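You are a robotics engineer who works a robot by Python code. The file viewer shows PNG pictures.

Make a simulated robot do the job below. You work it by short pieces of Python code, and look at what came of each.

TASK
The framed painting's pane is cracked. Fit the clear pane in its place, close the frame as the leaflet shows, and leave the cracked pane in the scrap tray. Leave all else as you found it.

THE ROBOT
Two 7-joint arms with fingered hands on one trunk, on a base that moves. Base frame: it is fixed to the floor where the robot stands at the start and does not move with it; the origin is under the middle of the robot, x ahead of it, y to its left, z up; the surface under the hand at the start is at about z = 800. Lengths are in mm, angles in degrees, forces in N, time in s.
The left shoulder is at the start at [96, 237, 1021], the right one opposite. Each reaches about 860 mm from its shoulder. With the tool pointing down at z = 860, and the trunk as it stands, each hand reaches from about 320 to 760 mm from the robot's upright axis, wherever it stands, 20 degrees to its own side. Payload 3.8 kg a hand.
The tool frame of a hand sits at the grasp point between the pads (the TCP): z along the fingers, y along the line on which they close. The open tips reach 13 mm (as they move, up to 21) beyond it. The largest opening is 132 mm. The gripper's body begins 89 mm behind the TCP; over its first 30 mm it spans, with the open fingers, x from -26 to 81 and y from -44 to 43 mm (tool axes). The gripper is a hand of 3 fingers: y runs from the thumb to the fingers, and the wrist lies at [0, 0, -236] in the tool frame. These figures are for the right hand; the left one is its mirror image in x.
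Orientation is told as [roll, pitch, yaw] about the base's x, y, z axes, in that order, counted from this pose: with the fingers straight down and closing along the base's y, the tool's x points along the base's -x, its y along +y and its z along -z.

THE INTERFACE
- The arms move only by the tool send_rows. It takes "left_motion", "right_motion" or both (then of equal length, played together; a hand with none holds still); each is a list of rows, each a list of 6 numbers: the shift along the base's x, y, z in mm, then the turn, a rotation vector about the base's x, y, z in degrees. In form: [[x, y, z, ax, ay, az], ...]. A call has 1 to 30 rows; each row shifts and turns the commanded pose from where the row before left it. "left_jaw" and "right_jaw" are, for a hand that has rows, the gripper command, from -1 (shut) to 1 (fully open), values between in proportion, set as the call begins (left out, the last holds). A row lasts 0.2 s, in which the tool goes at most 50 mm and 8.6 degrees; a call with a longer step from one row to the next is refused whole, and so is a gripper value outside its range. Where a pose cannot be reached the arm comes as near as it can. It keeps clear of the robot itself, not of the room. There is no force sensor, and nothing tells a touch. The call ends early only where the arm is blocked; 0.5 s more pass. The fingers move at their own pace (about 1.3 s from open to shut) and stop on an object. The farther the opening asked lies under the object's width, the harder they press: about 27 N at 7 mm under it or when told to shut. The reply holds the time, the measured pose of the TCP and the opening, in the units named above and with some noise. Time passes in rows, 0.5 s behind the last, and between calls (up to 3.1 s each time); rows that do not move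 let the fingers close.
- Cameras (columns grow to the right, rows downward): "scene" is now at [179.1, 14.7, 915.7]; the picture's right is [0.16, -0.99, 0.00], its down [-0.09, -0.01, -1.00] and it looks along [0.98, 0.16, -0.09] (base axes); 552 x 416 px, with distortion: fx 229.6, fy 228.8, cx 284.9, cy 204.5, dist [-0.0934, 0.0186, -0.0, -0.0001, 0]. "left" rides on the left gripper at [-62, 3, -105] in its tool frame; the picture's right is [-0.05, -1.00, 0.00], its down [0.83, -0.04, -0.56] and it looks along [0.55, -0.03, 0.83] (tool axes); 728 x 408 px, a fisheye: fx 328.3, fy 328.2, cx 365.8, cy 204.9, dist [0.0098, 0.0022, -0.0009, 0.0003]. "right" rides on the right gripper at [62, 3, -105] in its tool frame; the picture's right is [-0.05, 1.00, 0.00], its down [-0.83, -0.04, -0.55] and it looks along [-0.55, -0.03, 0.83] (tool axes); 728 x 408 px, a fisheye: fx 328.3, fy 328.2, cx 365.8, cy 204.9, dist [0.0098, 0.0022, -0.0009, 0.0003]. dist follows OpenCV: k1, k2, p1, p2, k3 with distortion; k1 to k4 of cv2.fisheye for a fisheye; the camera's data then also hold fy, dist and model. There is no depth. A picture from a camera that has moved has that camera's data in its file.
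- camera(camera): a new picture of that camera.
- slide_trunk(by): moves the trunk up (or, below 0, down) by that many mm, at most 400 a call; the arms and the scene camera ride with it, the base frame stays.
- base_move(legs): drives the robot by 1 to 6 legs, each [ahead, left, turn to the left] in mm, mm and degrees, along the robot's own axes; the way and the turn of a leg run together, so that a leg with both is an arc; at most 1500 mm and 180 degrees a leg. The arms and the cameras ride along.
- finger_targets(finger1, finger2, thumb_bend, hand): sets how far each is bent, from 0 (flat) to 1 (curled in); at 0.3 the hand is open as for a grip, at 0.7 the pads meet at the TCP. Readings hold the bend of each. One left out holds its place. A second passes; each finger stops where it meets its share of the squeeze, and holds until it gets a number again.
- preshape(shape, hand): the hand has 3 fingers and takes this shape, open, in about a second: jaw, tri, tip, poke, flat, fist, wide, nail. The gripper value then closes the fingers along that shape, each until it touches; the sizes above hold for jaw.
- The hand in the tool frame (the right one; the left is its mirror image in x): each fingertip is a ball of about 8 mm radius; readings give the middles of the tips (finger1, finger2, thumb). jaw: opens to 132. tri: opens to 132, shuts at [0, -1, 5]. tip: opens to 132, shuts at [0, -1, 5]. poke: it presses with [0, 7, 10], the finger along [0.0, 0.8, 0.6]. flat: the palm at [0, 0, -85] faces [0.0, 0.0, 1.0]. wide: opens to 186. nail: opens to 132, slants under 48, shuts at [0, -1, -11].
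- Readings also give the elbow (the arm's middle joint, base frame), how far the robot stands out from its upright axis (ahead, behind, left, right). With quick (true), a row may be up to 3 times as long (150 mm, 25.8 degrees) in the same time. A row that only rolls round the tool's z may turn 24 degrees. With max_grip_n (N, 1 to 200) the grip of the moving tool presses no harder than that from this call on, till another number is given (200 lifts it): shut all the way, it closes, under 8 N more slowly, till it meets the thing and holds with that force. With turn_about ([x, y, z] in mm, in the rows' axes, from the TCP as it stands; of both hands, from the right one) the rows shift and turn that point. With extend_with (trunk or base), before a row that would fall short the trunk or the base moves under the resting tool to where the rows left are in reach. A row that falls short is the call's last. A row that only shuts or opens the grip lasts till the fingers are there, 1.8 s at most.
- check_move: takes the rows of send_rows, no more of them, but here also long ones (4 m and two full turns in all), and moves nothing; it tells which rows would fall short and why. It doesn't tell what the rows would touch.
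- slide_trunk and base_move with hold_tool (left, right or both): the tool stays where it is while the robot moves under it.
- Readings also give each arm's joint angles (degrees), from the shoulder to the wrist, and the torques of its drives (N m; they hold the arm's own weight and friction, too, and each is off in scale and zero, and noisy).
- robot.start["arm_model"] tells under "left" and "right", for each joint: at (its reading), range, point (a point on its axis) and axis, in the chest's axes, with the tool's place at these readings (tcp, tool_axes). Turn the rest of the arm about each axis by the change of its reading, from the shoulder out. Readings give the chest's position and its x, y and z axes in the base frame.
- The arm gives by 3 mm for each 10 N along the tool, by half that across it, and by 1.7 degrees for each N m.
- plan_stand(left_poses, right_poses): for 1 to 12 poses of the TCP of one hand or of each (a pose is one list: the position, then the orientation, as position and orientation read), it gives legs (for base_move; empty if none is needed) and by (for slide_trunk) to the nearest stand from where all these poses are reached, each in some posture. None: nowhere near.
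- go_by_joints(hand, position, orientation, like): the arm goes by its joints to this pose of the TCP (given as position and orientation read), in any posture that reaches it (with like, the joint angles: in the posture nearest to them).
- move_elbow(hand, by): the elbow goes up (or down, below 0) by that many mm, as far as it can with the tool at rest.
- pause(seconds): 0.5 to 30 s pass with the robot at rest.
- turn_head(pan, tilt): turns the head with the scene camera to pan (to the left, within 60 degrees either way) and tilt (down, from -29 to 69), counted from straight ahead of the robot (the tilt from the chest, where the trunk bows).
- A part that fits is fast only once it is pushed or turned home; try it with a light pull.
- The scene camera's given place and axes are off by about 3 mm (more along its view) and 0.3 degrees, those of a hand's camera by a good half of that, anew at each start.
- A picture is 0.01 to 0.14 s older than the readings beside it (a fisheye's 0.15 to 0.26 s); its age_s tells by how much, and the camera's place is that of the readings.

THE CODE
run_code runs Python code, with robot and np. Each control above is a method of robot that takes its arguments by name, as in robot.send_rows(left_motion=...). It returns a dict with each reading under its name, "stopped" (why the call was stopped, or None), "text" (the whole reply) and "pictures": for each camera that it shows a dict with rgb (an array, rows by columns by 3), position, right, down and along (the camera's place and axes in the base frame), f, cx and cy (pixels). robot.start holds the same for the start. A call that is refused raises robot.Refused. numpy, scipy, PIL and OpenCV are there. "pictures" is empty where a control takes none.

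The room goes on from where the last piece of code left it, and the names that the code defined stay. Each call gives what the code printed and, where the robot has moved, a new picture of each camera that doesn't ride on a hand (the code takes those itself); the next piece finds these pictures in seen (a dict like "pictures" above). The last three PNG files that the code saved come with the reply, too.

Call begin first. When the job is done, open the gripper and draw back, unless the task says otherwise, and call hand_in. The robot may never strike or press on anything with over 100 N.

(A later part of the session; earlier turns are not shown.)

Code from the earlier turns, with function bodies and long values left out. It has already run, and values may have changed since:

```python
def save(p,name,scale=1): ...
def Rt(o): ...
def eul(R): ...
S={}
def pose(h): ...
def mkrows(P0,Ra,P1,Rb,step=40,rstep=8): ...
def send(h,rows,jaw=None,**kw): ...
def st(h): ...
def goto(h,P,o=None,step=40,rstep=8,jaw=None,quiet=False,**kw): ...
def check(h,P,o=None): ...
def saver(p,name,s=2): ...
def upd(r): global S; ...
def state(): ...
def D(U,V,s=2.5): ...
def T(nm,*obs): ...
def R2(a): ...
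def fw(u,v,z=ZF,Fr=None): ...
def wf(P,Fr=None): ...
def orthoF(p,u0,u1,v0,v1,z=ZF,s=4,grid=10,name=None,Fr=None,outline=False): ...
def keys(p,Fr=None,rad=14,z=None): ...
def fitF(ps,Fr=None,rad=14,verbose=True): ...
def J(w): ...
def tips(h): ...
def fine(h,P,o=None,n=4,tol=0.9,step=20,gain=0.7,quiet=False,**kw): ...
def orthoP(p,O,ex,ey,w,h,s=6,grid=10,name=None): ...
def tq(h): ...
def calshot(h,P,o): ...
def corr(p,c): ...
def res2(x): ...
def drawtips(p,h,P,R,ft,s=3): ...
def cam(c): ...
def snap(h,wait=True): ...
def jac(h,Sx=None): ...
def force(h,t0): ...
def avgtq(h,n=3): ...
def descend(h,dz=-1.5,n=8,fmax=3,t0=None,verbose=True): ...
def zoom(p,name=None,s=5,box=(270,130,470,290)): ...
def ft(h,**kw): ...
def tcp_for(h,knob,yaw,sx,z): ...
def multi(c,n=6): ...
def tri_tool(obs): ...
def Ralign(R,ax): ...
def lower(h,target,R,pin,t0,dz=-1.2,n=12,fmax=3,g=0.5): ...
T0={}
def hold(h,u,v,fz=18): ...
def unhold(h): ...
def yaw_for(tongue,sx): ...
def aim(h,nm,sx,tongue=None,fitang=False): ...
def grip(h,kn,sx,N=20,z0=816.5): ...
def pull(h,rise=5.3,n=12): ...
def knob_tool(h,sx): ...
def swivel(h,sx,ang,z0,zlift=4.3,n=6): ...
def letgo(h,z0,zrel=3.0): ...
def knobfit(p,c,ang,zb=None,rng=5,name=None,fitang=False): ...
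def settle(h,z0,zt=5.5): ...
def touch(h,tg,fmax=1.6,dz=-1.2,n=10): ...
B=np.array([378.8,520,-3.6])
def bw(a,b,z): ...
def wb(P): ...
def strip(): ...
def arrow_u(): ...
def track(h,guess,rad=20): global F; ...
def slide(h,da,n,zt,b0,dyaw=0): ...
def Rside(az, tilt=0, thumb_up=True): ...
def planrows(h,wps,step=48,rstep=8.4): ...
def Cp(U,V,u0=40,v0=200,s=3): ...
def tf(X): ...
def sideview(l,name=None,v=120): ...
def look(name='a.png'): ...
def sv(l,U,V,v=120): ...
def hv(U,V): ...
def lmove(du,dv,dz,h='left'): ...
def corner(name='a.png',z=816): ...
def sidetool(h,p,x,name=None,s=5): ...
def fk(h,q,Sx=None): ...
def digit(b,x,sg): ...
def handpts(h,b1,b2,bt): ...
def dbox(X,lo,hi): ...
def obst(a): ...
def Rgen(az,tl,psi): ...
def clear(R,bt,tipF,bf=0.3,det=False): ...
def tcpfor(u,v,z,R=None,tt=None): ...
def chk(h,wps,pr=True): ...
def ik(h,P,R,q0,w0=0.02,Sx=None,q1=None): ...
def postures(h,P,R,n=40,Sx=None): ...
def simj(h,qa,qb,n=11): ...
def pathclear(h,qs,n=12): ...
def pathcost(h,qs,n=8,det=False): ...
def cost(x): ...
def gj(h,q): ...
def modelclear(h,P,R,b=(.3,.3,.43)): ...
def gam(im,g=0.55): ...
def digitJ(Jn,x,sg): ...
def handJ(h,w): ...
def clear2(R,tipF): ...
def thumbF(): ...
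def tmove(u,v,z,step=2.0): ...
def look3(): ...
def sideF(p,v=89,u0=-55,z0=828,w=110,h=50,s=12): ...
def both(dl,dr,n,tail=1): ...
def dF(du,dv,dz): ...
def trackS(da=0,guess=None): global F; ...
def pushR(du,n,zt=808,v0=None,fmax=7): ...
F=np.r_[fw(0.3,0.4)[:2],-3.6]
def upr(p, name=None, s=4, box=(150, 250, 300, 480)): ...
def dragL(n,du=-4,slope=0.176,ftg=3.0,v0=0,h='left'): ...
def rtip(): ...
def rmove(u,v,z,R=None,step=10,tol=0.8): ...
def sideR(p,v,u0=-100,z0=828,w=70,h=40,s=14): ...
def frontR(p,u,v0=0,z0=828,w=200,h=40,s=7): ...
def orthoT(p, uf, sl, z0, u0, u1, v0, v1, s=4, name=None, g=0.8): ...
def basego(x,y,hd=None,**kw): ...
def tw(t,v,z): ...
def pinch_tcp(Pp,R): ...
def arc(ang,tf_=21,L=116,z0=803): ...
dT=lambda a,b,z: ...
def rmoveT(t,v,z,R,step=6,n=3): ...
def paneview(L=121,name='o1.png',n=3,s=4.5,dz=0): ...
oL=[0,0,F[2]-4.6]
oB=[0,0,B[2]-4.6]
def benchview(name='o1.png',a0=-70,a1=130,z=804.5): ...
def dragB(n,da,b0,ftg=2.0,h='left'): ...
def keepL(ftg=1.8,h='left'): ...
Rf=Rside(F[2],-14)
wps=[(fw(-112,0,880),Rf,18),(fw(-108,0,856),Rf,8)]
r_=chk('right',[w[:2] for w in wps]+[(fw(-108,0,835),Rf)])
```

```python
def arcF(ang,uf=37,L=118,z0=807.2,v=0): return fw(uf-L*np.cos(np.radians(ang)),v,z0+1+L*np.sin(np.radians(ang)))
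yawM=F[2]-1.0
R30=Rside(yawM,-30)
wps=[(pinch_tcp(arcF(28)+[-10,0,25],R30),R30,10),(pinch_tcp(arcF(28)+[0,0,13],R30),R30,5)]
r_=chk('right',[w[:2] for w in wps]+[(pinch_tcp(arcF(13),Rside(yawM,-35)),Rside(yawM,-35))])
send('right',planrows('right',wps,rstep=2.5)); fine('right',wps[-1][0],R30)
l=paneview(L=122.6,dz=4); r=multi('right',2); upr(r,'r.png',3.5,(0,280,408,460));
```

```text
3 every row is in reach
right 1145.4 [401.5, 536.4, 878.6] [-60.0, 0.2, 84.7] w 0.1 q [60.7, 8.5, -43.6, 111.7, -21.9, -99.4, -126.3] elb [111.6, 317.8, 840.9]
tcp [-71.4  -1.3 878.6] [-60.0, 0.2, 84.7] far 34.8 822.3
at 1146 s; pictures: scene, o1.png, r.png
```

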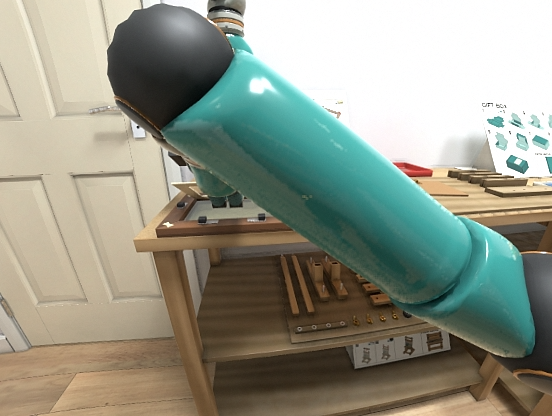

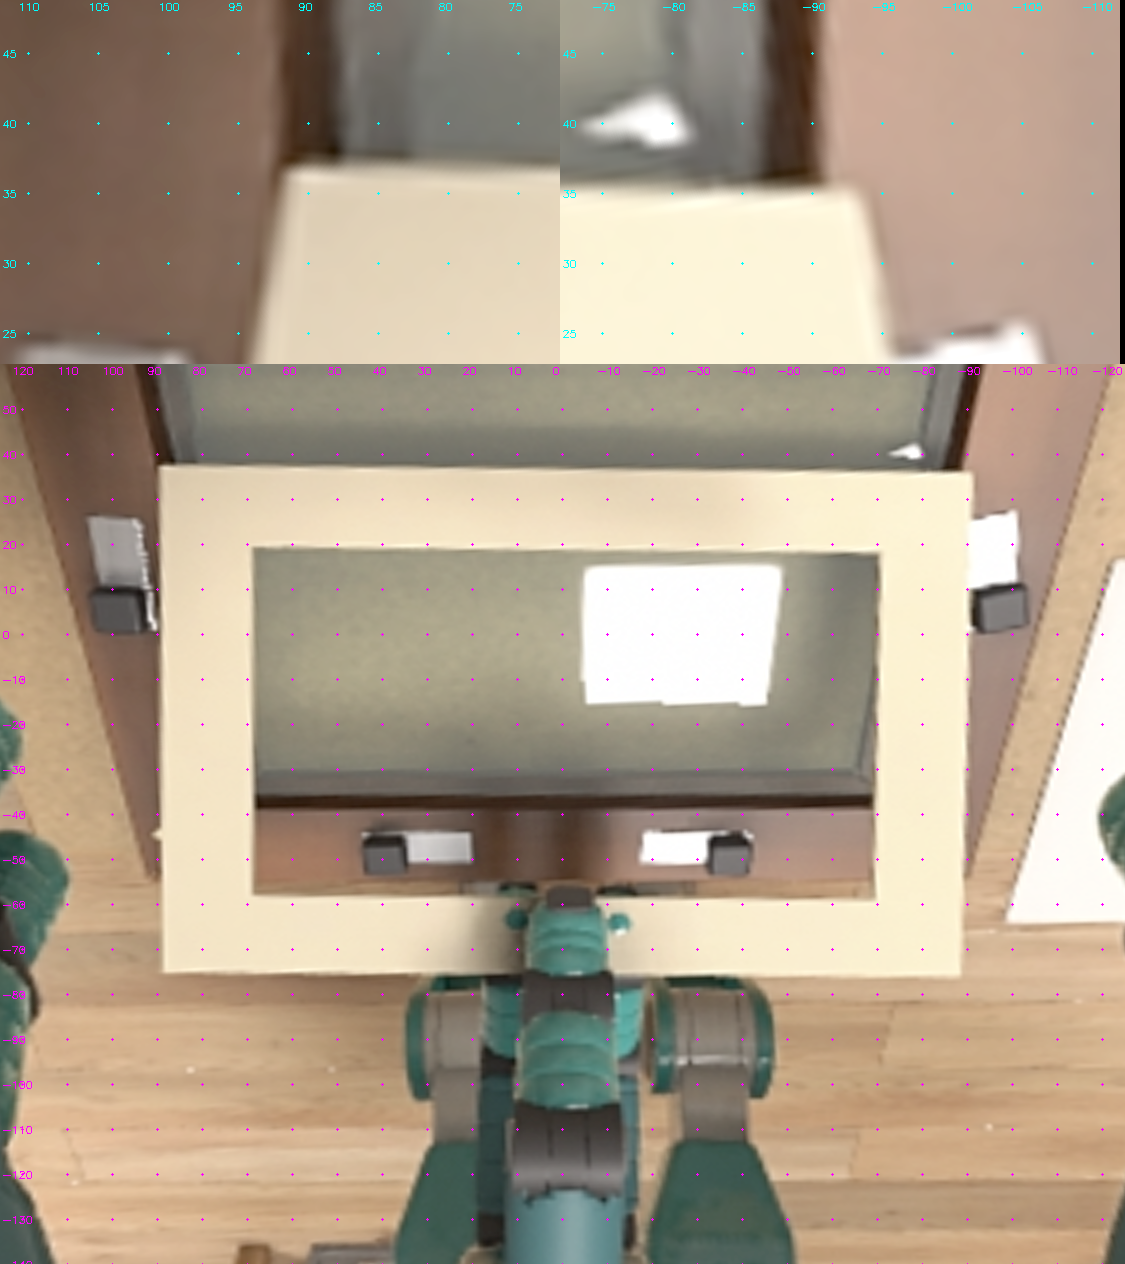

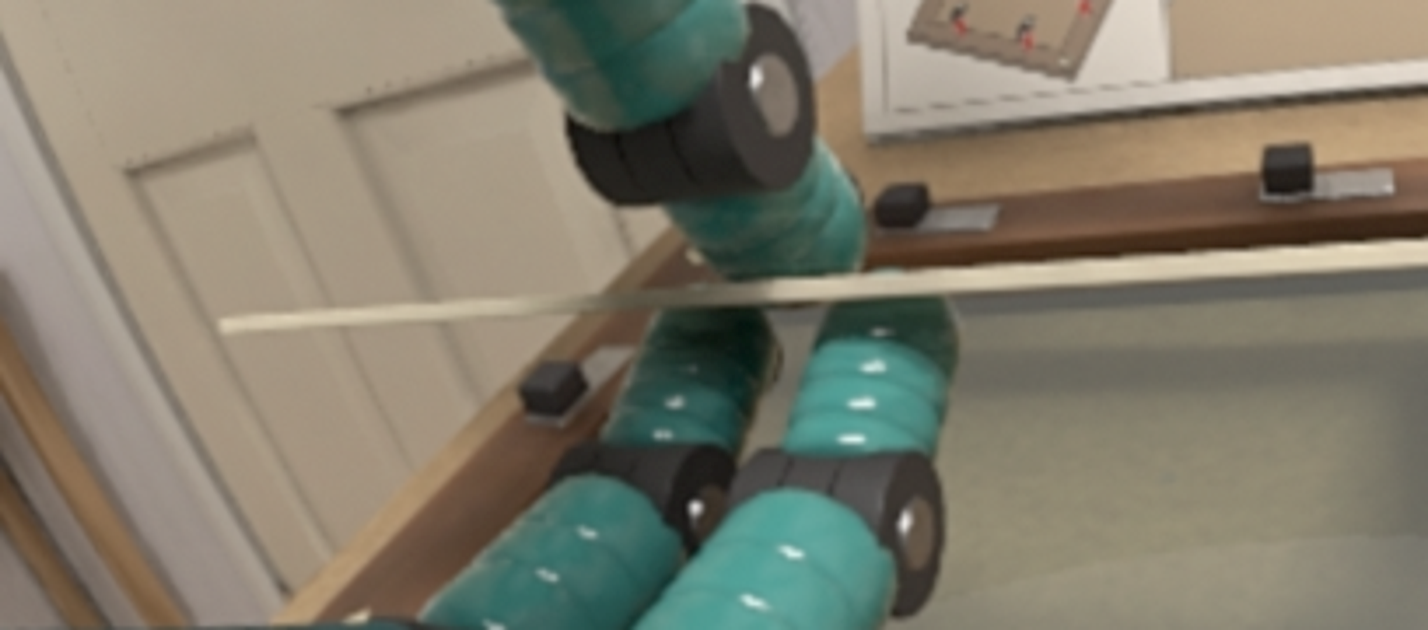

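```python
yawM=F[2]-0.9; R30=Rside(yawM,-30)
T0['right']=avgtq('right',1)
fine('right',fw(-70.5,-0.3,870),R30,step=4,tol=0.7); l=paneview(L=122.6,dz=6)
```

```text
right 1148.7 [403.1, 537.4, 870.3] [-60.0, 0.2, 85.5] w 0.1 q [59.9, 9.2, -43.9, 111.5, -21.4, -97.8, -125.9] elb [108.8, 309.4, 839.2]
tcp [-70.   -0.2 870.3] [-60.0, 0.2, 85.5] far 36.2 816.0
at 1149 s; pictures: scene, o1.png
```

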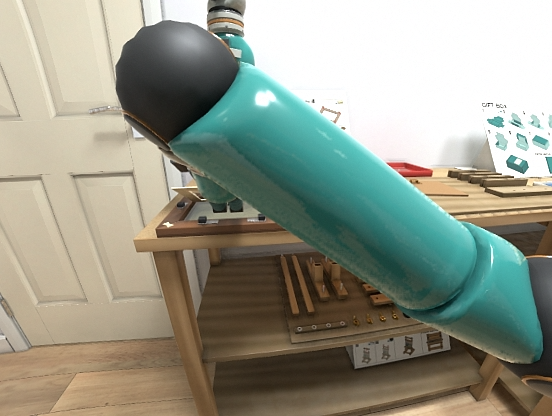

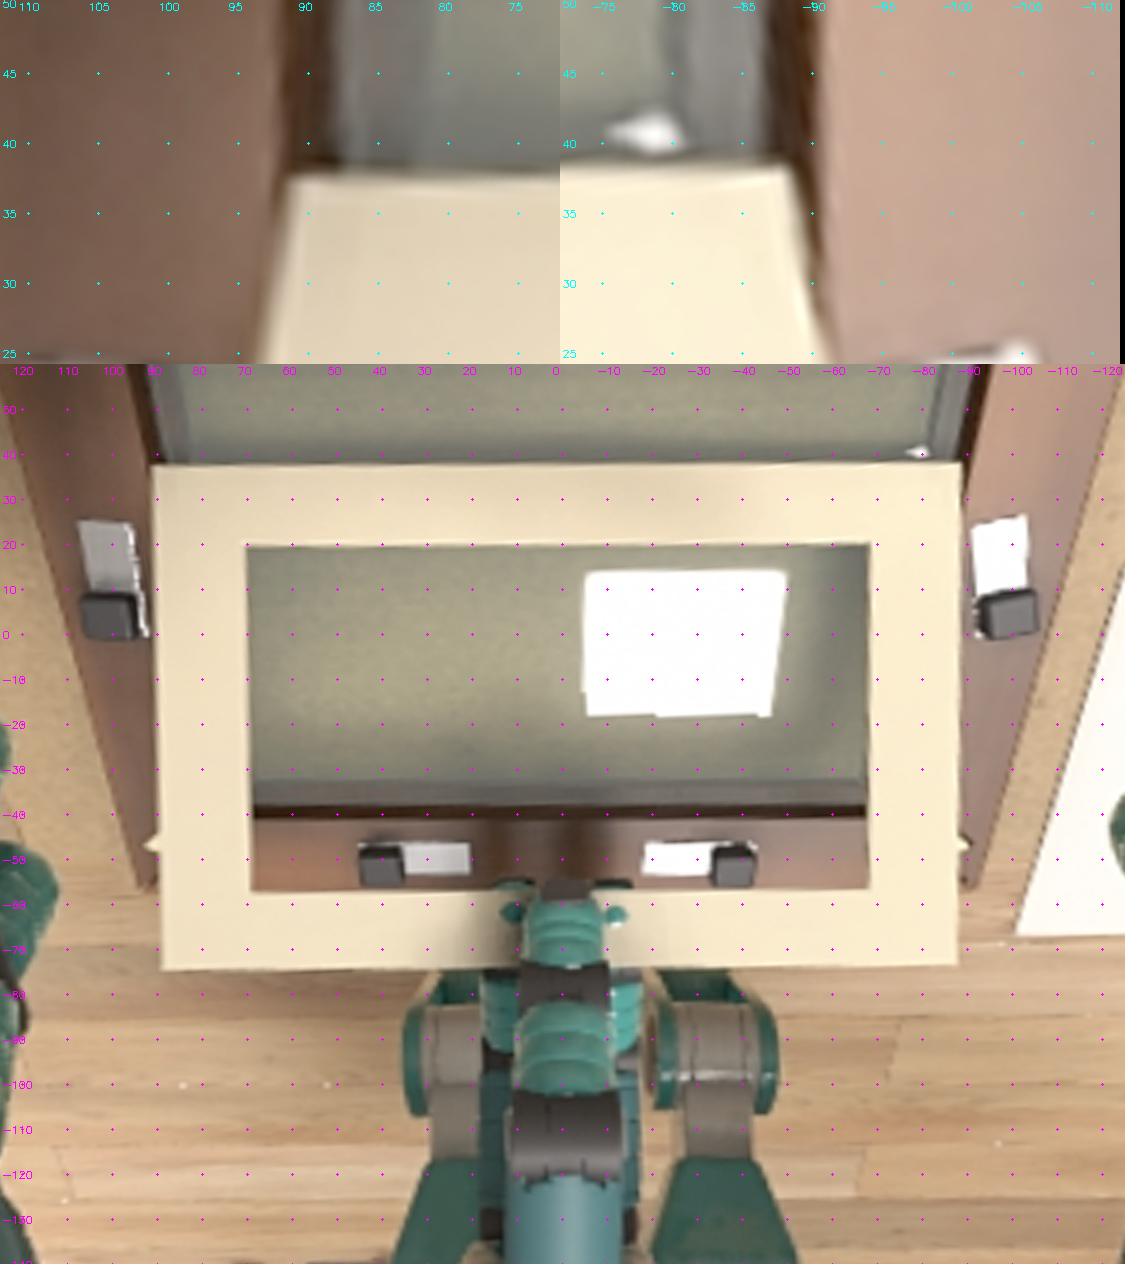

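```python
send('right',[list(np.r_[dF(0,-0.15,-2.0),0,0,0])]*4+[[0]*6]); print(tf(pose('right')[0]).round(1),force('right',T0['right']).round(1))
l=paneview(L=122.6,dz=6,name='o2.png')
wps=[]
for ang,tl in ((23,-31),(19,-33),(16,-34)):
    R_=Rside(yawM,tl); wps.append((pinch_tcp(arcF(ang,uf=38,L=117,v=-0.5),R_),R_,3))
send('right',planrows('right',wps,rstep=1.5)+[[0]*6]); print(force('right',T0['right']).round(1),[tf(t).round(1) for t in tips('right')])
state(); l=multi('left',3); orthoT(l,38,0.287,809.3,-120,70,-120,120,s=4.5,name='o1.png'); r=multi('right',2); upr(r,'r.png',3.5,(0,280,408,500));
```

```text
[-70.7   0.1 863.6] [ 0.8 -0.1  0.1]
tcp [-70.8   0.2 863.5] [-60.0, 0.2, 85.5] far 35.4 809.2
[0.7 0.1 1.3] [array([-79.8, -14.1, 834.7]), array([-77.9,  10.5, 834.8]), array([-71.6,  -0.4, 847.6])]
at 1154 s; pictures: scene, o2.png, o1.png, r.png
```

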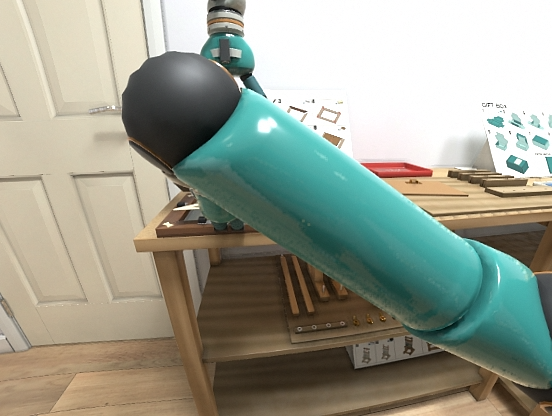

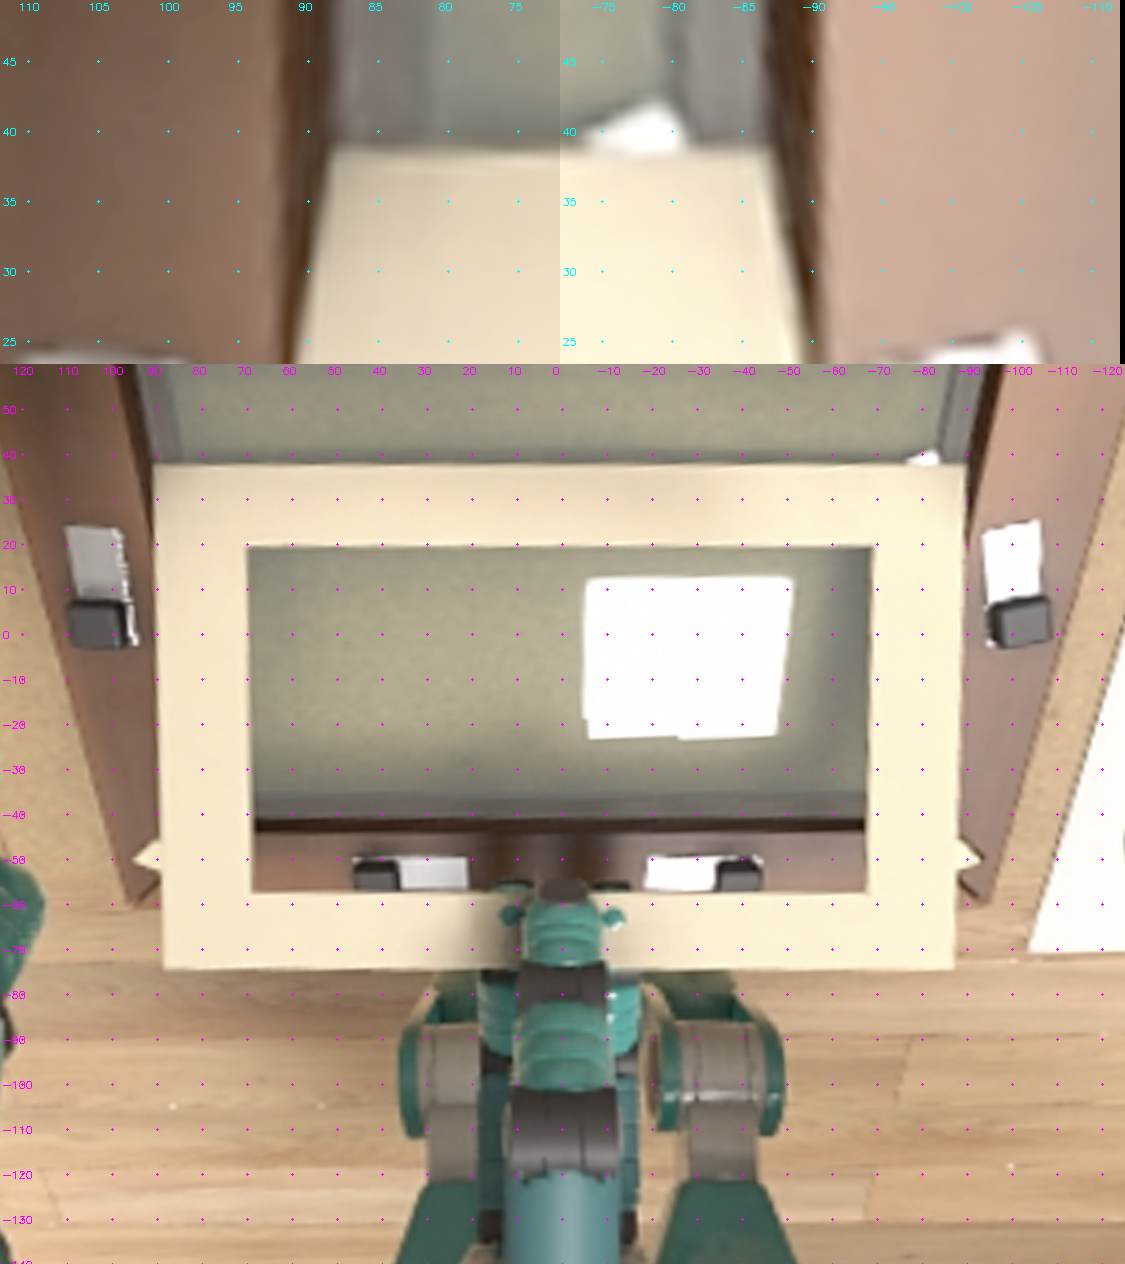

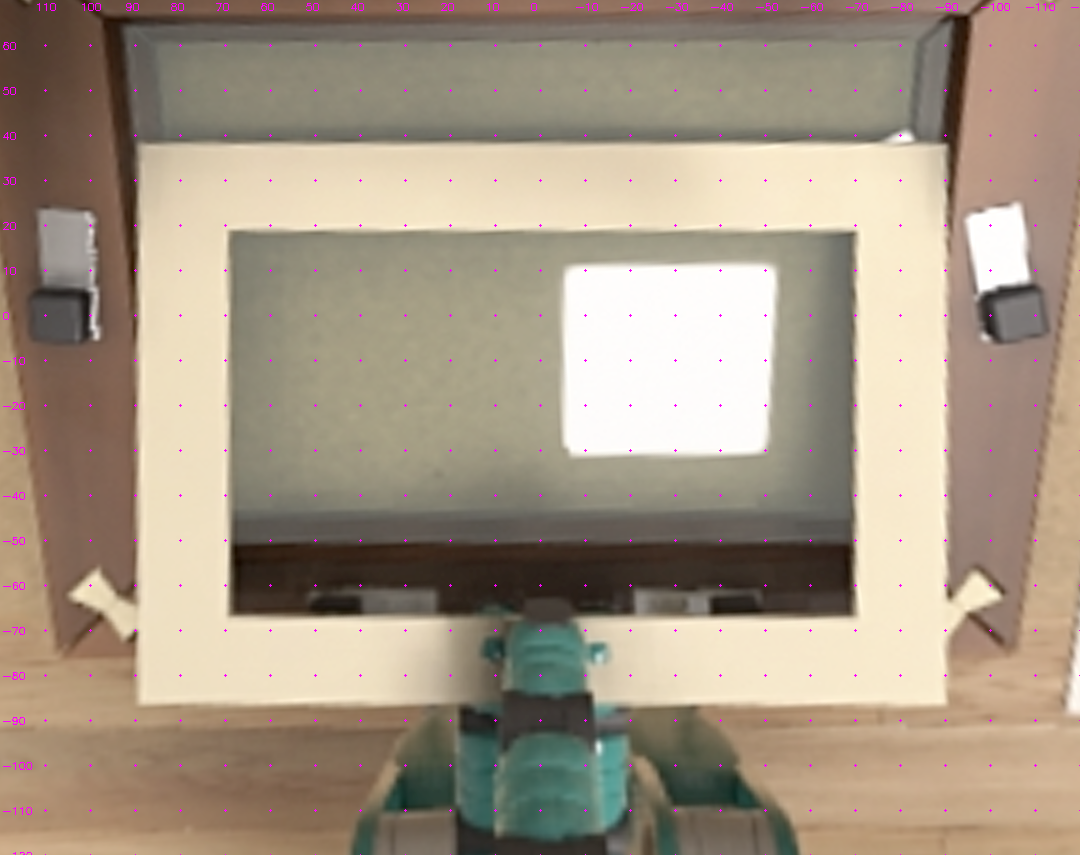

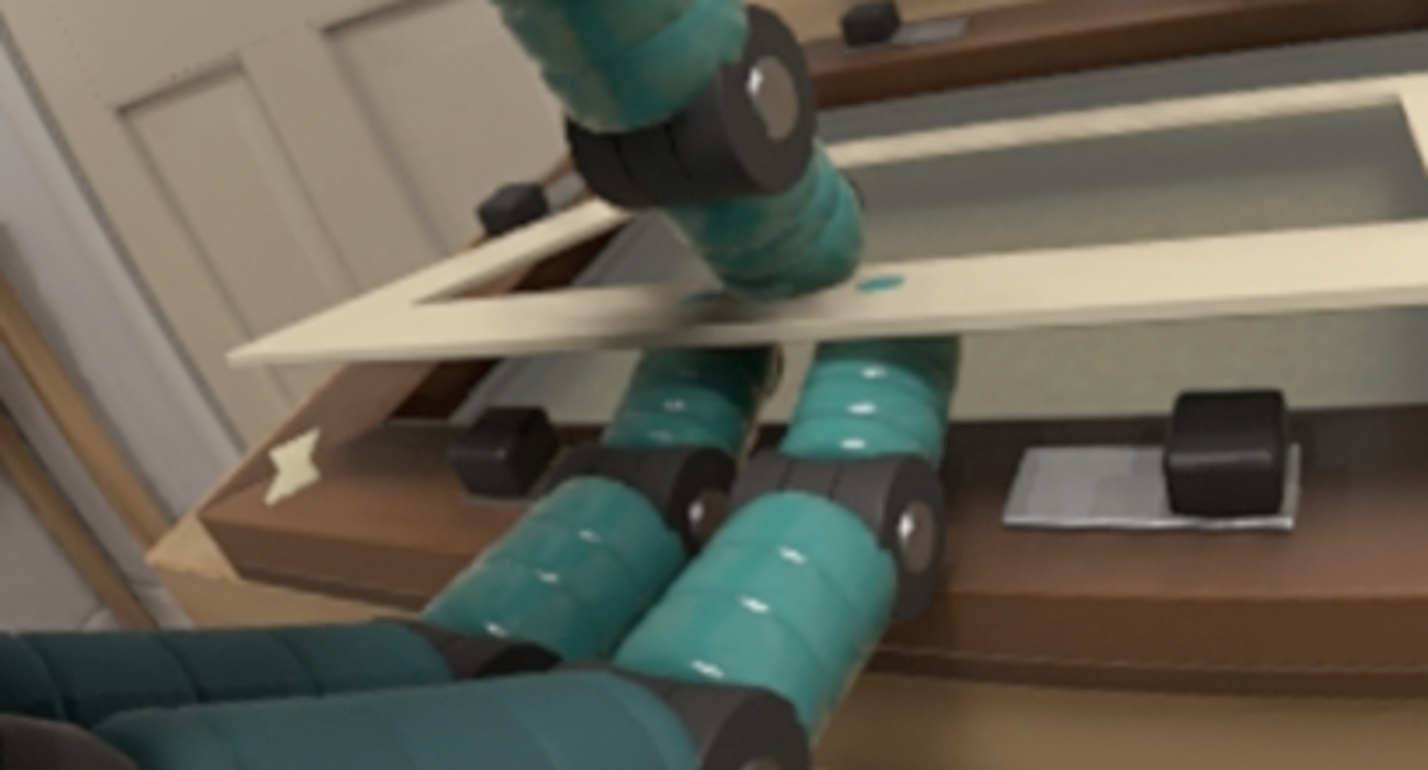

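```python
import inspect
state(); st('right'); st('left')
print(np.round([tf(t) for t in tips('right')],1))
l=multi('left',3); r=multi('right',3); s=multi('scene',3)
save(l,'a.png',1.6); upr(r,'b.png',s=2.0,box=None); save(s,'c.png',2)
```

```text
right 1154.2 [394.2, 536.7, 843.4] [-56.1, -0.1, 85.2] w 0.1 q [57.8, 8.8, -44.1, 110.5, -20.0, -97.6, -124.9] elb [96.6, 308.6, 832.7]
left 1154.2 [479.5, 531.7, 958.6] [0.1, -0.1, -4.1] w 131.8 q [120.9, 27.5, -75.4, 45.9, -84.1, 96.0, -45.8] elb [261.8, 732.6, 1161.8]
[[-79.8 -14.1 834.8]
 [-77.9  10.5 834.9]
 [-71.6  -0.4 847.7]]
at 1154 s; pictures: scene, a.png, b.png, c.png
```

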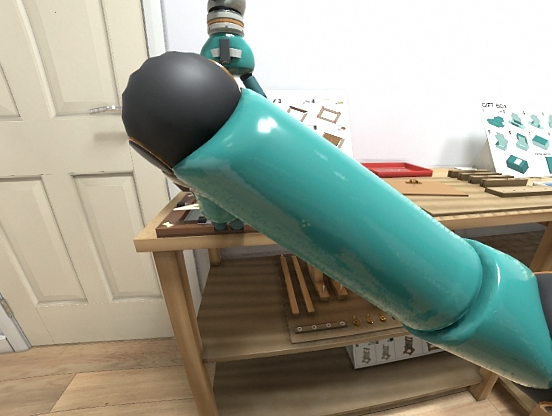

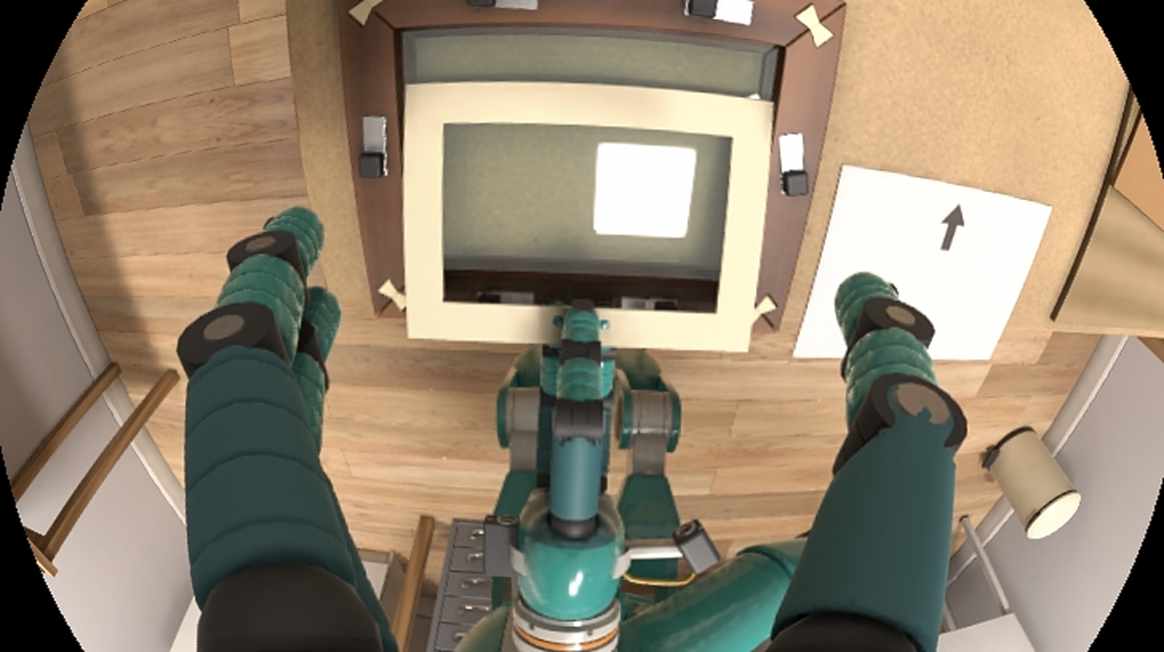

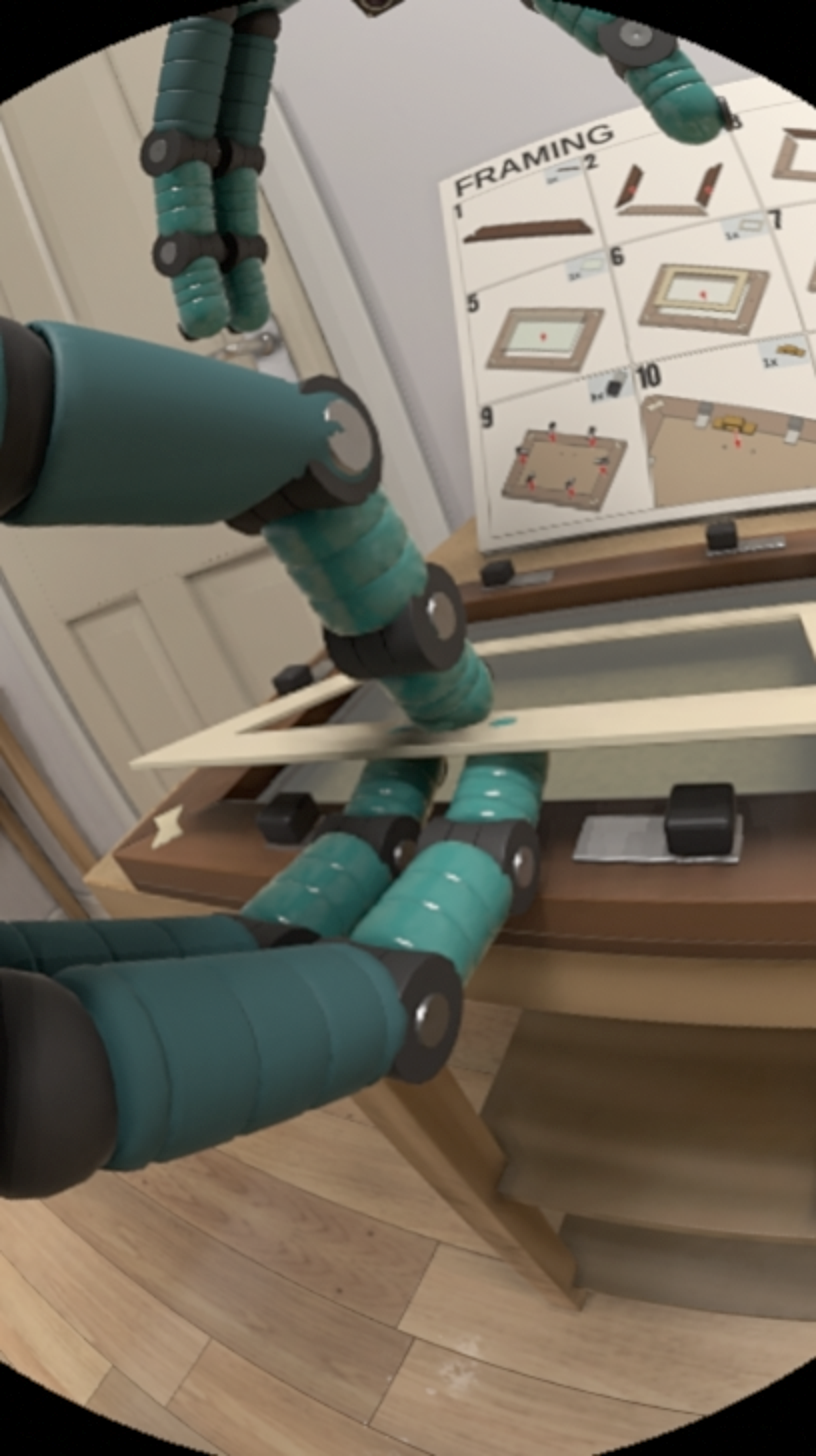

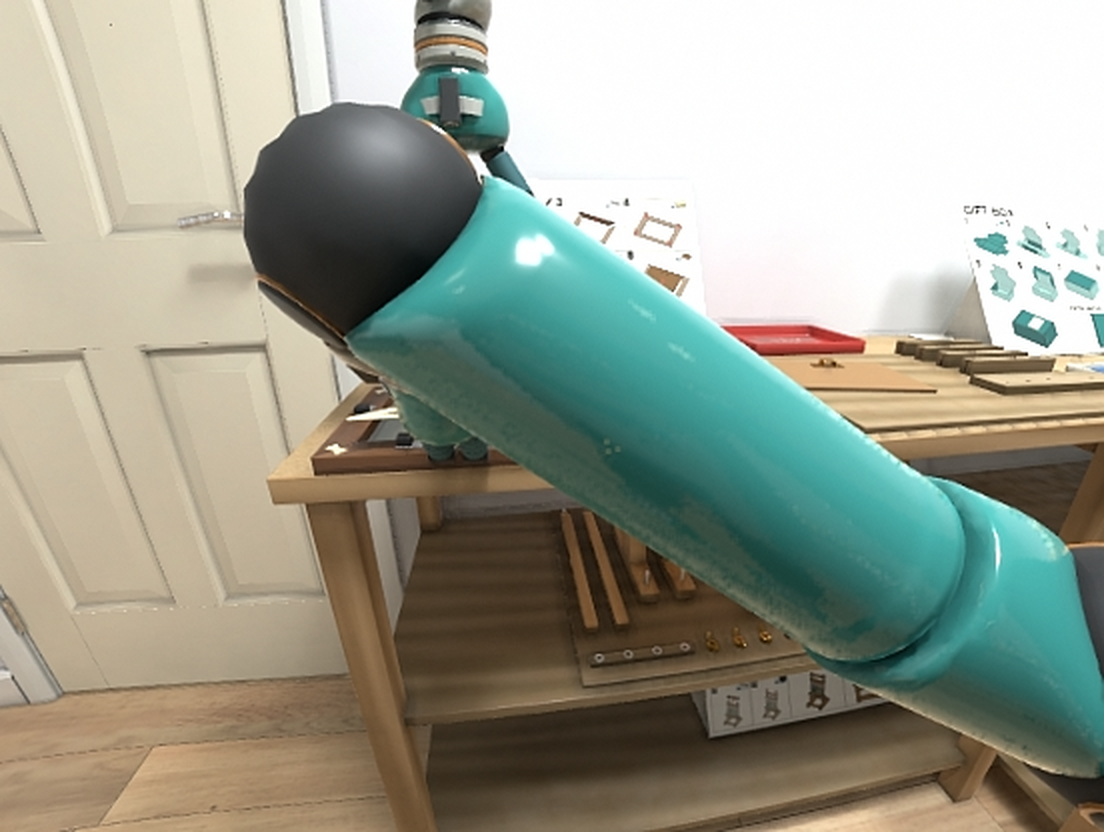

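```python
goto('left',fw(15,0,870),oL,step=25,jaw=1)
goto('left',fw(15,0,845),oL,step=12); fine('left',fw(15,0,840),oL)
print(np.round([tf(t) for t in tips('left')],1))
send('right',[[0]*6]*3,jaw=J(8)); state()
print(np.round([tf(t) for t in tips('right')],1),S['right_width'])
l=multi('left',2); r=multi('right',2)
save(l,'a.png',1.6); upr(r,'b.png',s=2.5,box=(0,200,408,560))
```

```text
left 1155.5 [490.5, 533.0, 870.3] [-0.1, 0.2, -8.2] w 131.8 q [113.5, 24.8, -77.4, 44.0, -86.9, 88.4, -51.5] elb [265.1, 727.9, 1111.7]
left 1156.4 [487.8, 532.2, 845.0] [0.0, -0.1, -8.6] w 131.8 q [111.5, 24.3, -78.2, 44.7, -88.0, 86.0, -51.2] elb [265.5, 728.5, 1100.3]
left 1158.5 [489.1, 531.1, 840.5] [0.0, 0.3, -8.5] w 131.8 q [111.3, 23.4, -78.2, 42.9, -87.8, 86.1, -52.3] elb [265.7, 725.1, 1096.4]
[[ 34.5  72.7 834.6]
 [ 10.7  74.7 835.1]
 [ 10.6 -76.  836.6]]
[[-80.4 -13.7 831.6]
 [-80.1  10.3 829.8]
 [-69.6  -1.2 850.3]] 6.7
at 1160 s; pictures: scene, a.png, b.png
```

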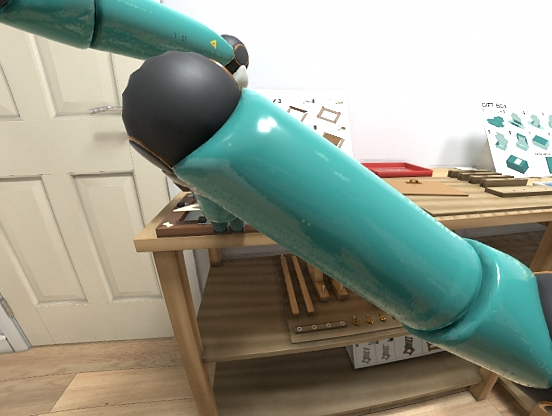

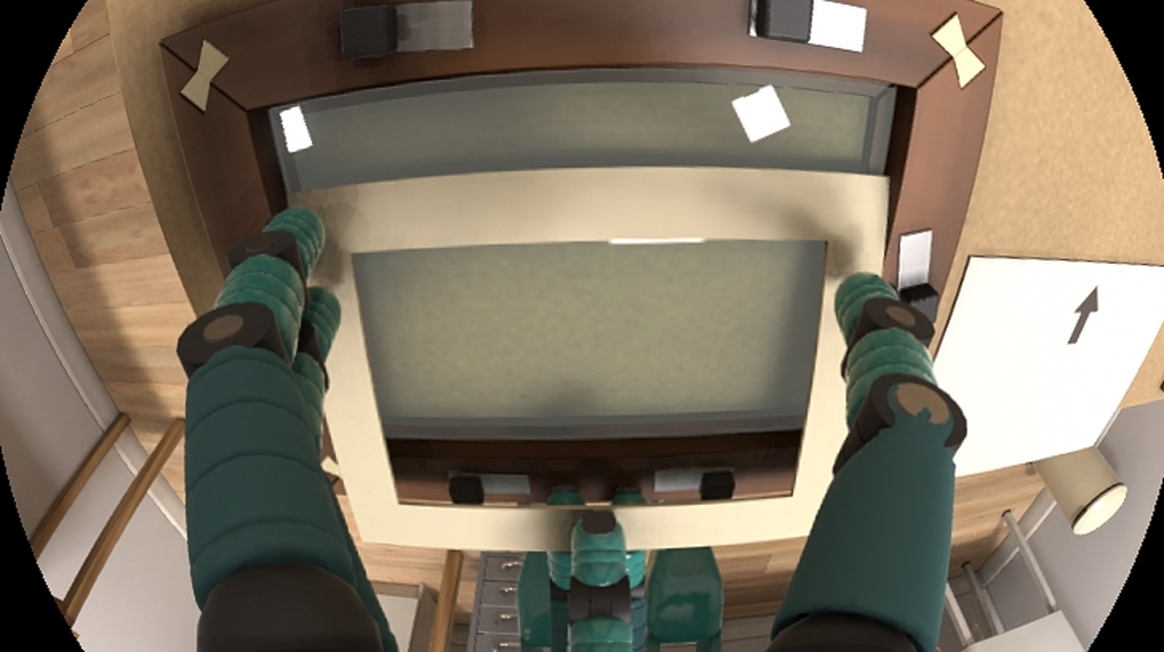

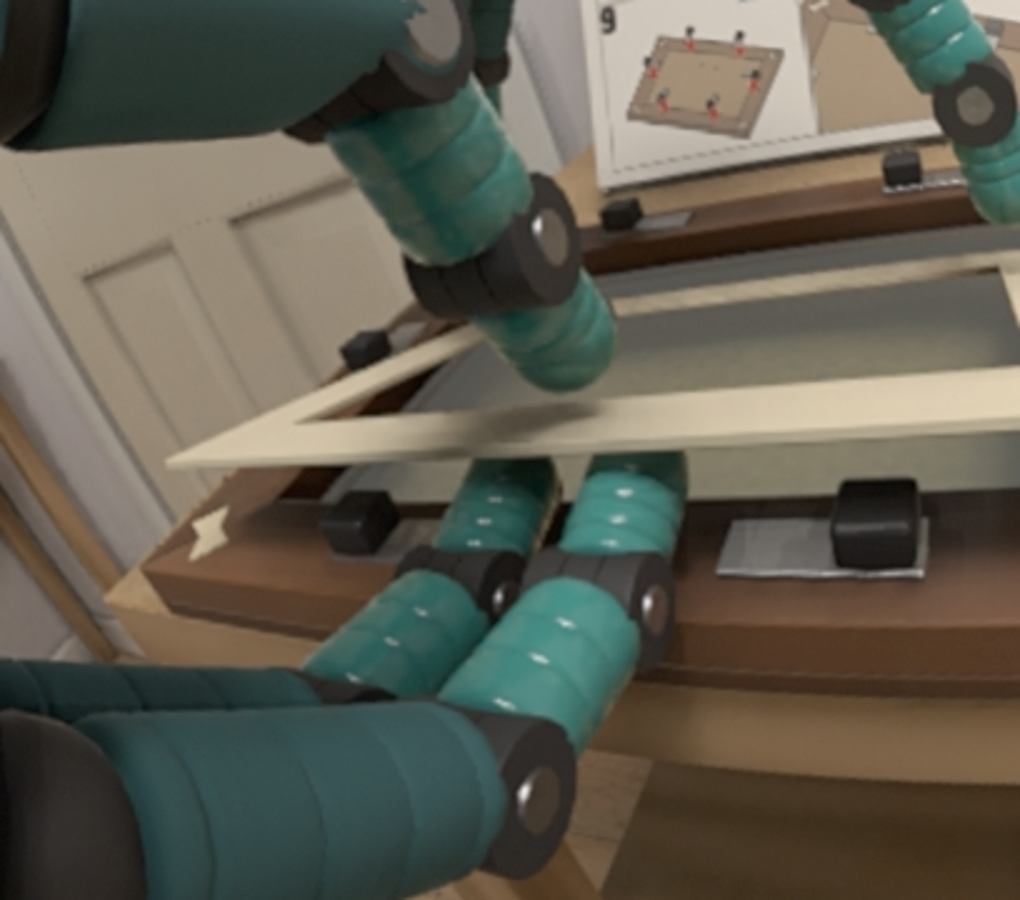

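```python
T0['right']=avgtq('right',2)
send('right',[[0,0,-1,0,0,0]]*2+[[0]*6]*2); print(np.round([tf(t) for t in tips('right')],1),force('right',T0['right']).round(1))
fine('left',fw(5,0,835),oL)
touch('left',fw(5,0,835),fmax=1.3,dz=-1.0,n=12)
print(np.round([tf(t) for t in tips('left')],1))
l=multi('left',2); r=multi('right',2)
save(l,'a.png',1.6); upr(r,'b.png',s=2.5,box=(0,200,408,560))
```

```text
[[-78.5 -12.6 829.9]
 [-78.2  11.4 828.1]
 [-67.7  -0.1 848.6]] [-0.5  0.1  0.5]
left 1164.3 [478.6, 531.7, 835.2] [-0.1, -0.3, -8.5] w 131.8 q [110.3, 26.0, -78.5, 49.8, -88.5, 85.0, -48.1] elb [266.8, 742.2, 1097.6]
touch [478.0, 534.1, 830.7] [0.02 0.37 2.94] err [0.11 1.57]
[[ 23.1  75.  824.8]
 [ -0.6  77.  825. ]
 [ -0.5 -73.5 827.6]]
at 1168 s; pictures: scene, a.png, b.png
```

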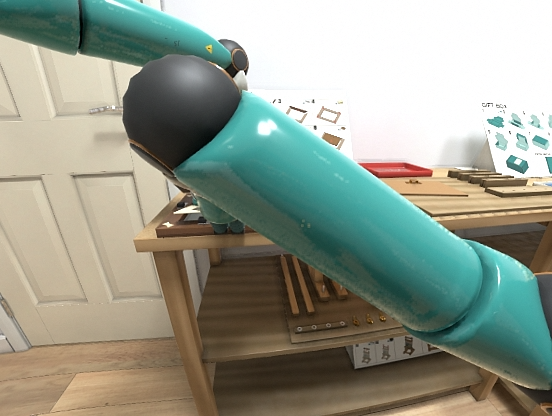

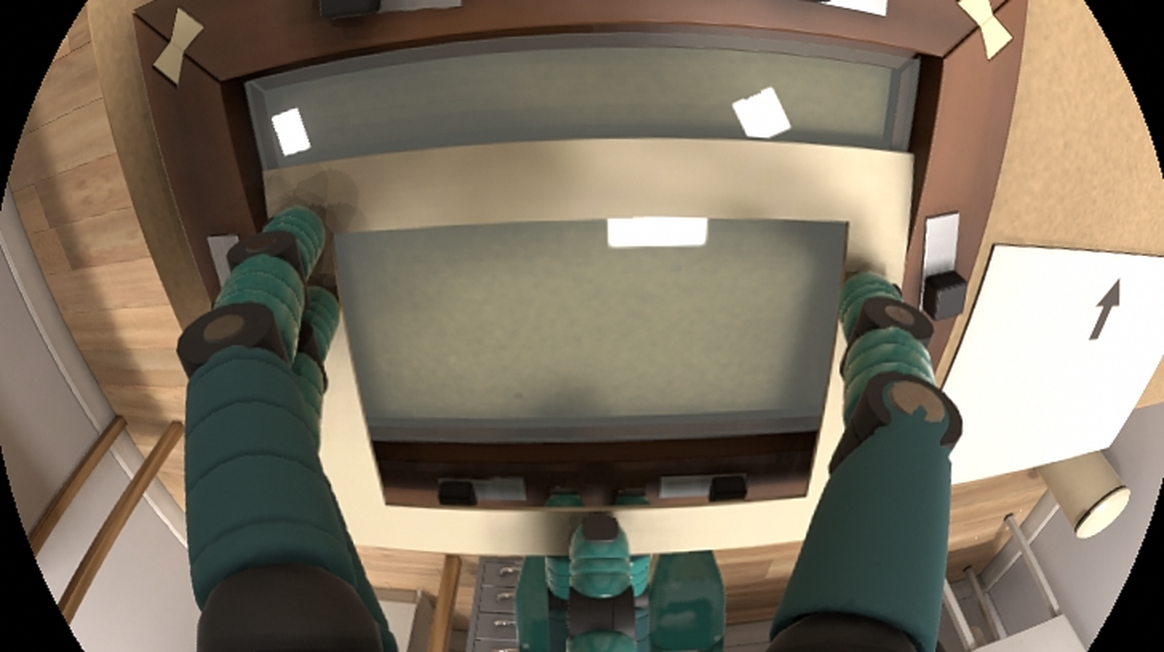

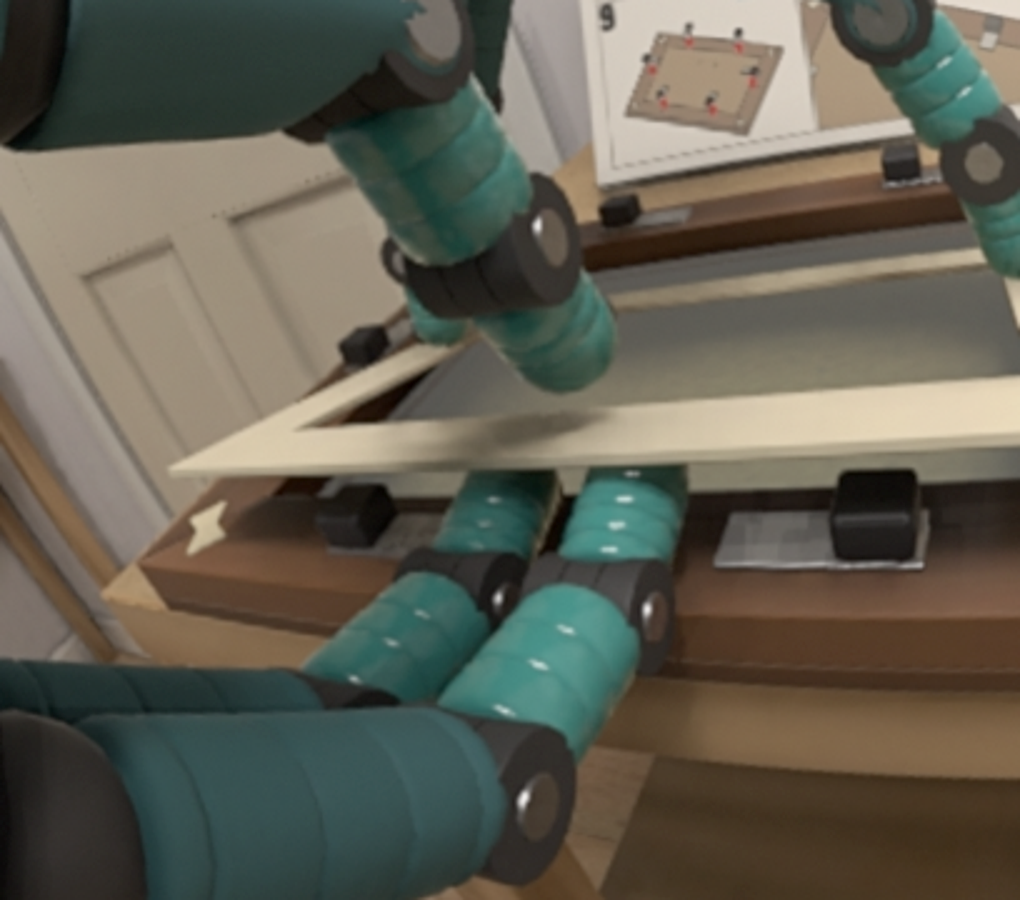

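```python
print(keepL(1.5))
for i in range(7):
    d=dF(-3,0,0.3*(829-rtip()[2]))
    send('right',[list(np.r_[d/2,0,0,0])]*2+[[0]*6])
    f=keepL(1.5)
    if f[2]<0.6: f=keepL(2.5)
    print(rtip().round(1),force('right',T0['right']).round(1),'L',tf(pose('left')[0]).round(1),f.round(1))
l=multi('left',2); r=multi('right',2)
save(l,'a.png',1.6); upr(r,'b.png',s=2.5,box=(0,200,408,560))
```

```text
[ 0.84 -0.08  2.94]
[-83.8  -0.1 827.8] [ 1.  -0.1 -1.7] L [  4.4   1.  831. ] [0.4 0.5 2.7]
[-86.4  -1.7 829. ] [ 0.3  0.2 -0.5] L [  6.    1.1 829.6] [-0.  -0.1  1.7]
[-89.7  -1.3 828. ] [ 0.5 -0.1 -0.6] L [  6.    1.  829.5] [ 0.1 -0.1  1.1]
[-92.2  -1.4 829.4] [ 0.1 -0.4 -0.3] L [  6.1   1.3 829.2] [-0.   0.2  0.9]
[-94.9  -0.8 827.8] [-0.7 -0.3  0.2] L [  5.7   0.6 829.8] [0.2 0.7 1.2]
[-99.2  -0.5 828.6] [-0.3  0.   0.5] L [  3.8   1.4 829.3] [ 0.1 -0.5  1.2]
[-101.6   -0.8  830. ] [ 0.6 -0.2  0.3] L [  6.4   0.9 827.4] [-0.2  0.6  1.5]
at 1182 s; pictures: scene, a.png, b.png
```

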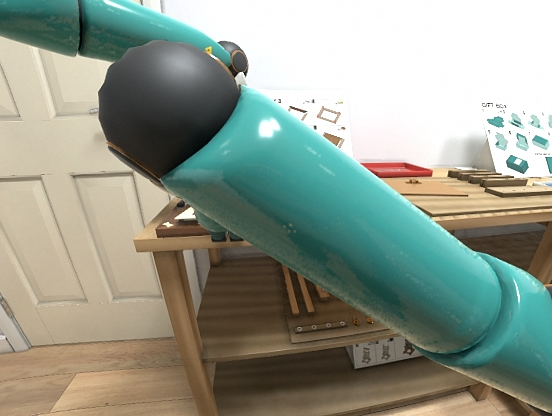

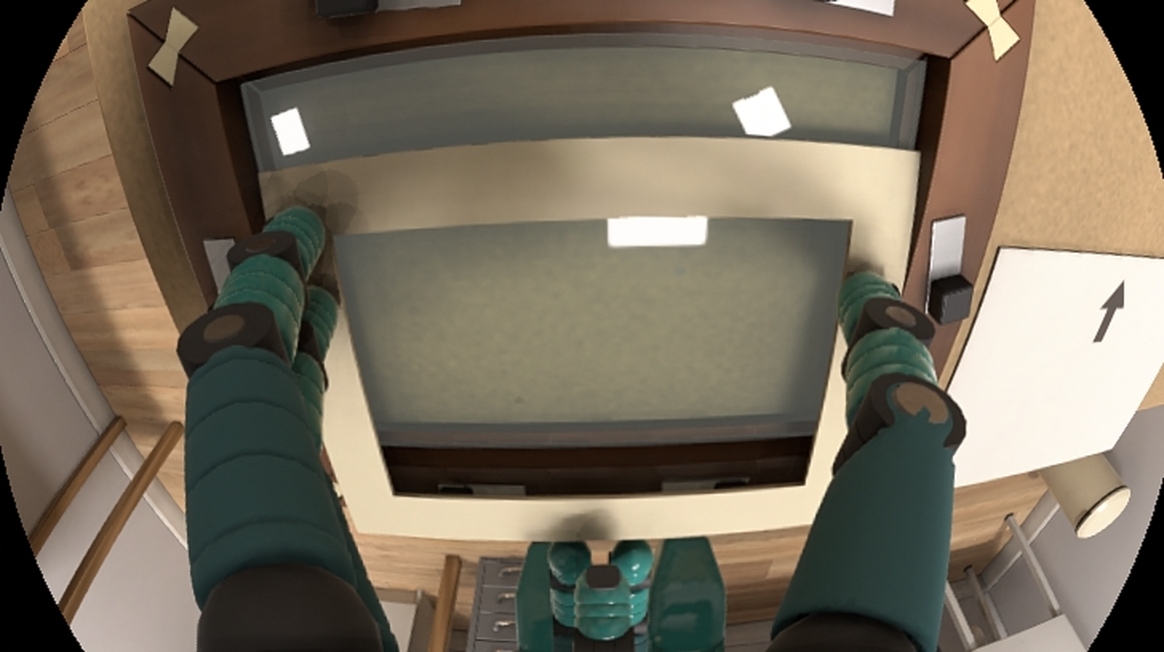

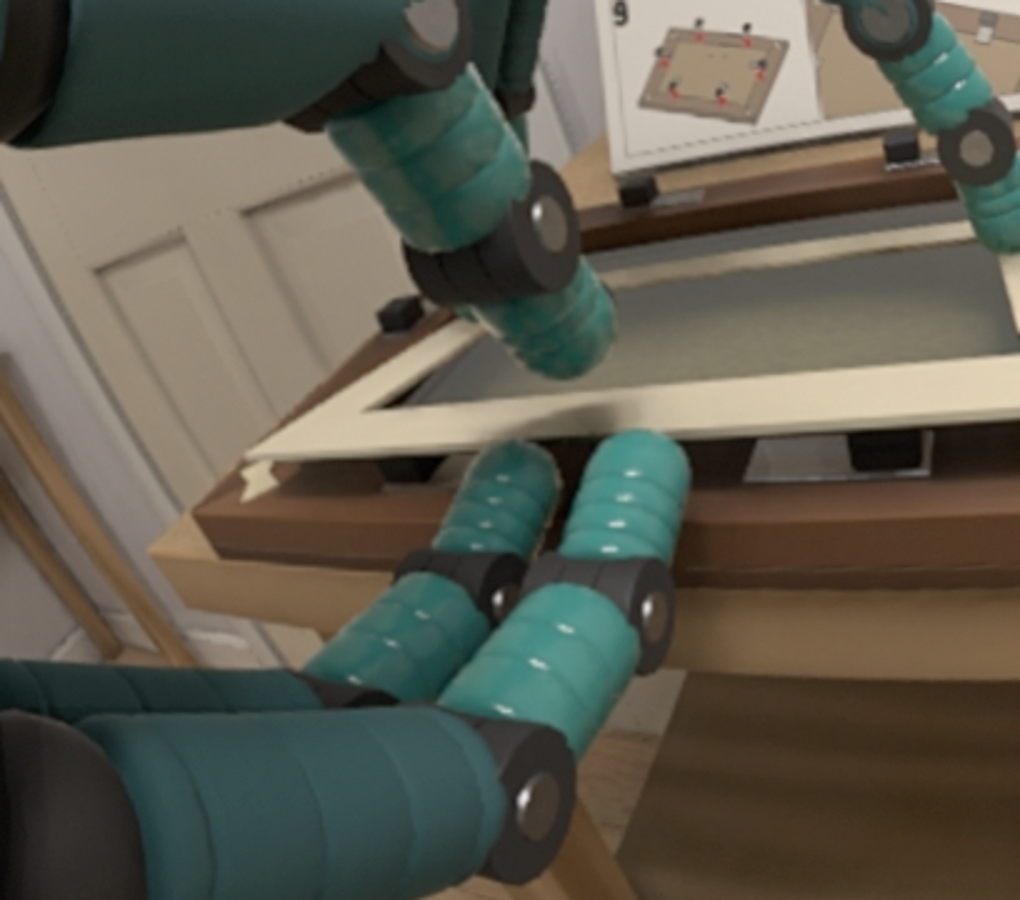

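```python
d=dF(-10,0,0); send('right',[list(np.r_[d,0,0,0])]*2+[[0]*6])
dragL(4,du=3,slope=0.06,ftg=2.0,v0=1)
l=multi('left',2); r=multi('right',2)
save(l,'a.png',1.6); upr(r,'b.png',s=2.5,box=(0,200,408,560))
```

```text
[  8.2   1.8 829. ] [-0.4  0.6  1.6]
[ 12.2  -0.1 828.6] [-0.3  0.2  0.9]
[ 12.9   0.6 825.5] [-0.1  0.5 -0.1]
[ 16.4   0.4 825.8] [-0.2  0.3  0.6]
at 1186 s; pictures: scene, a.png, b.png
```

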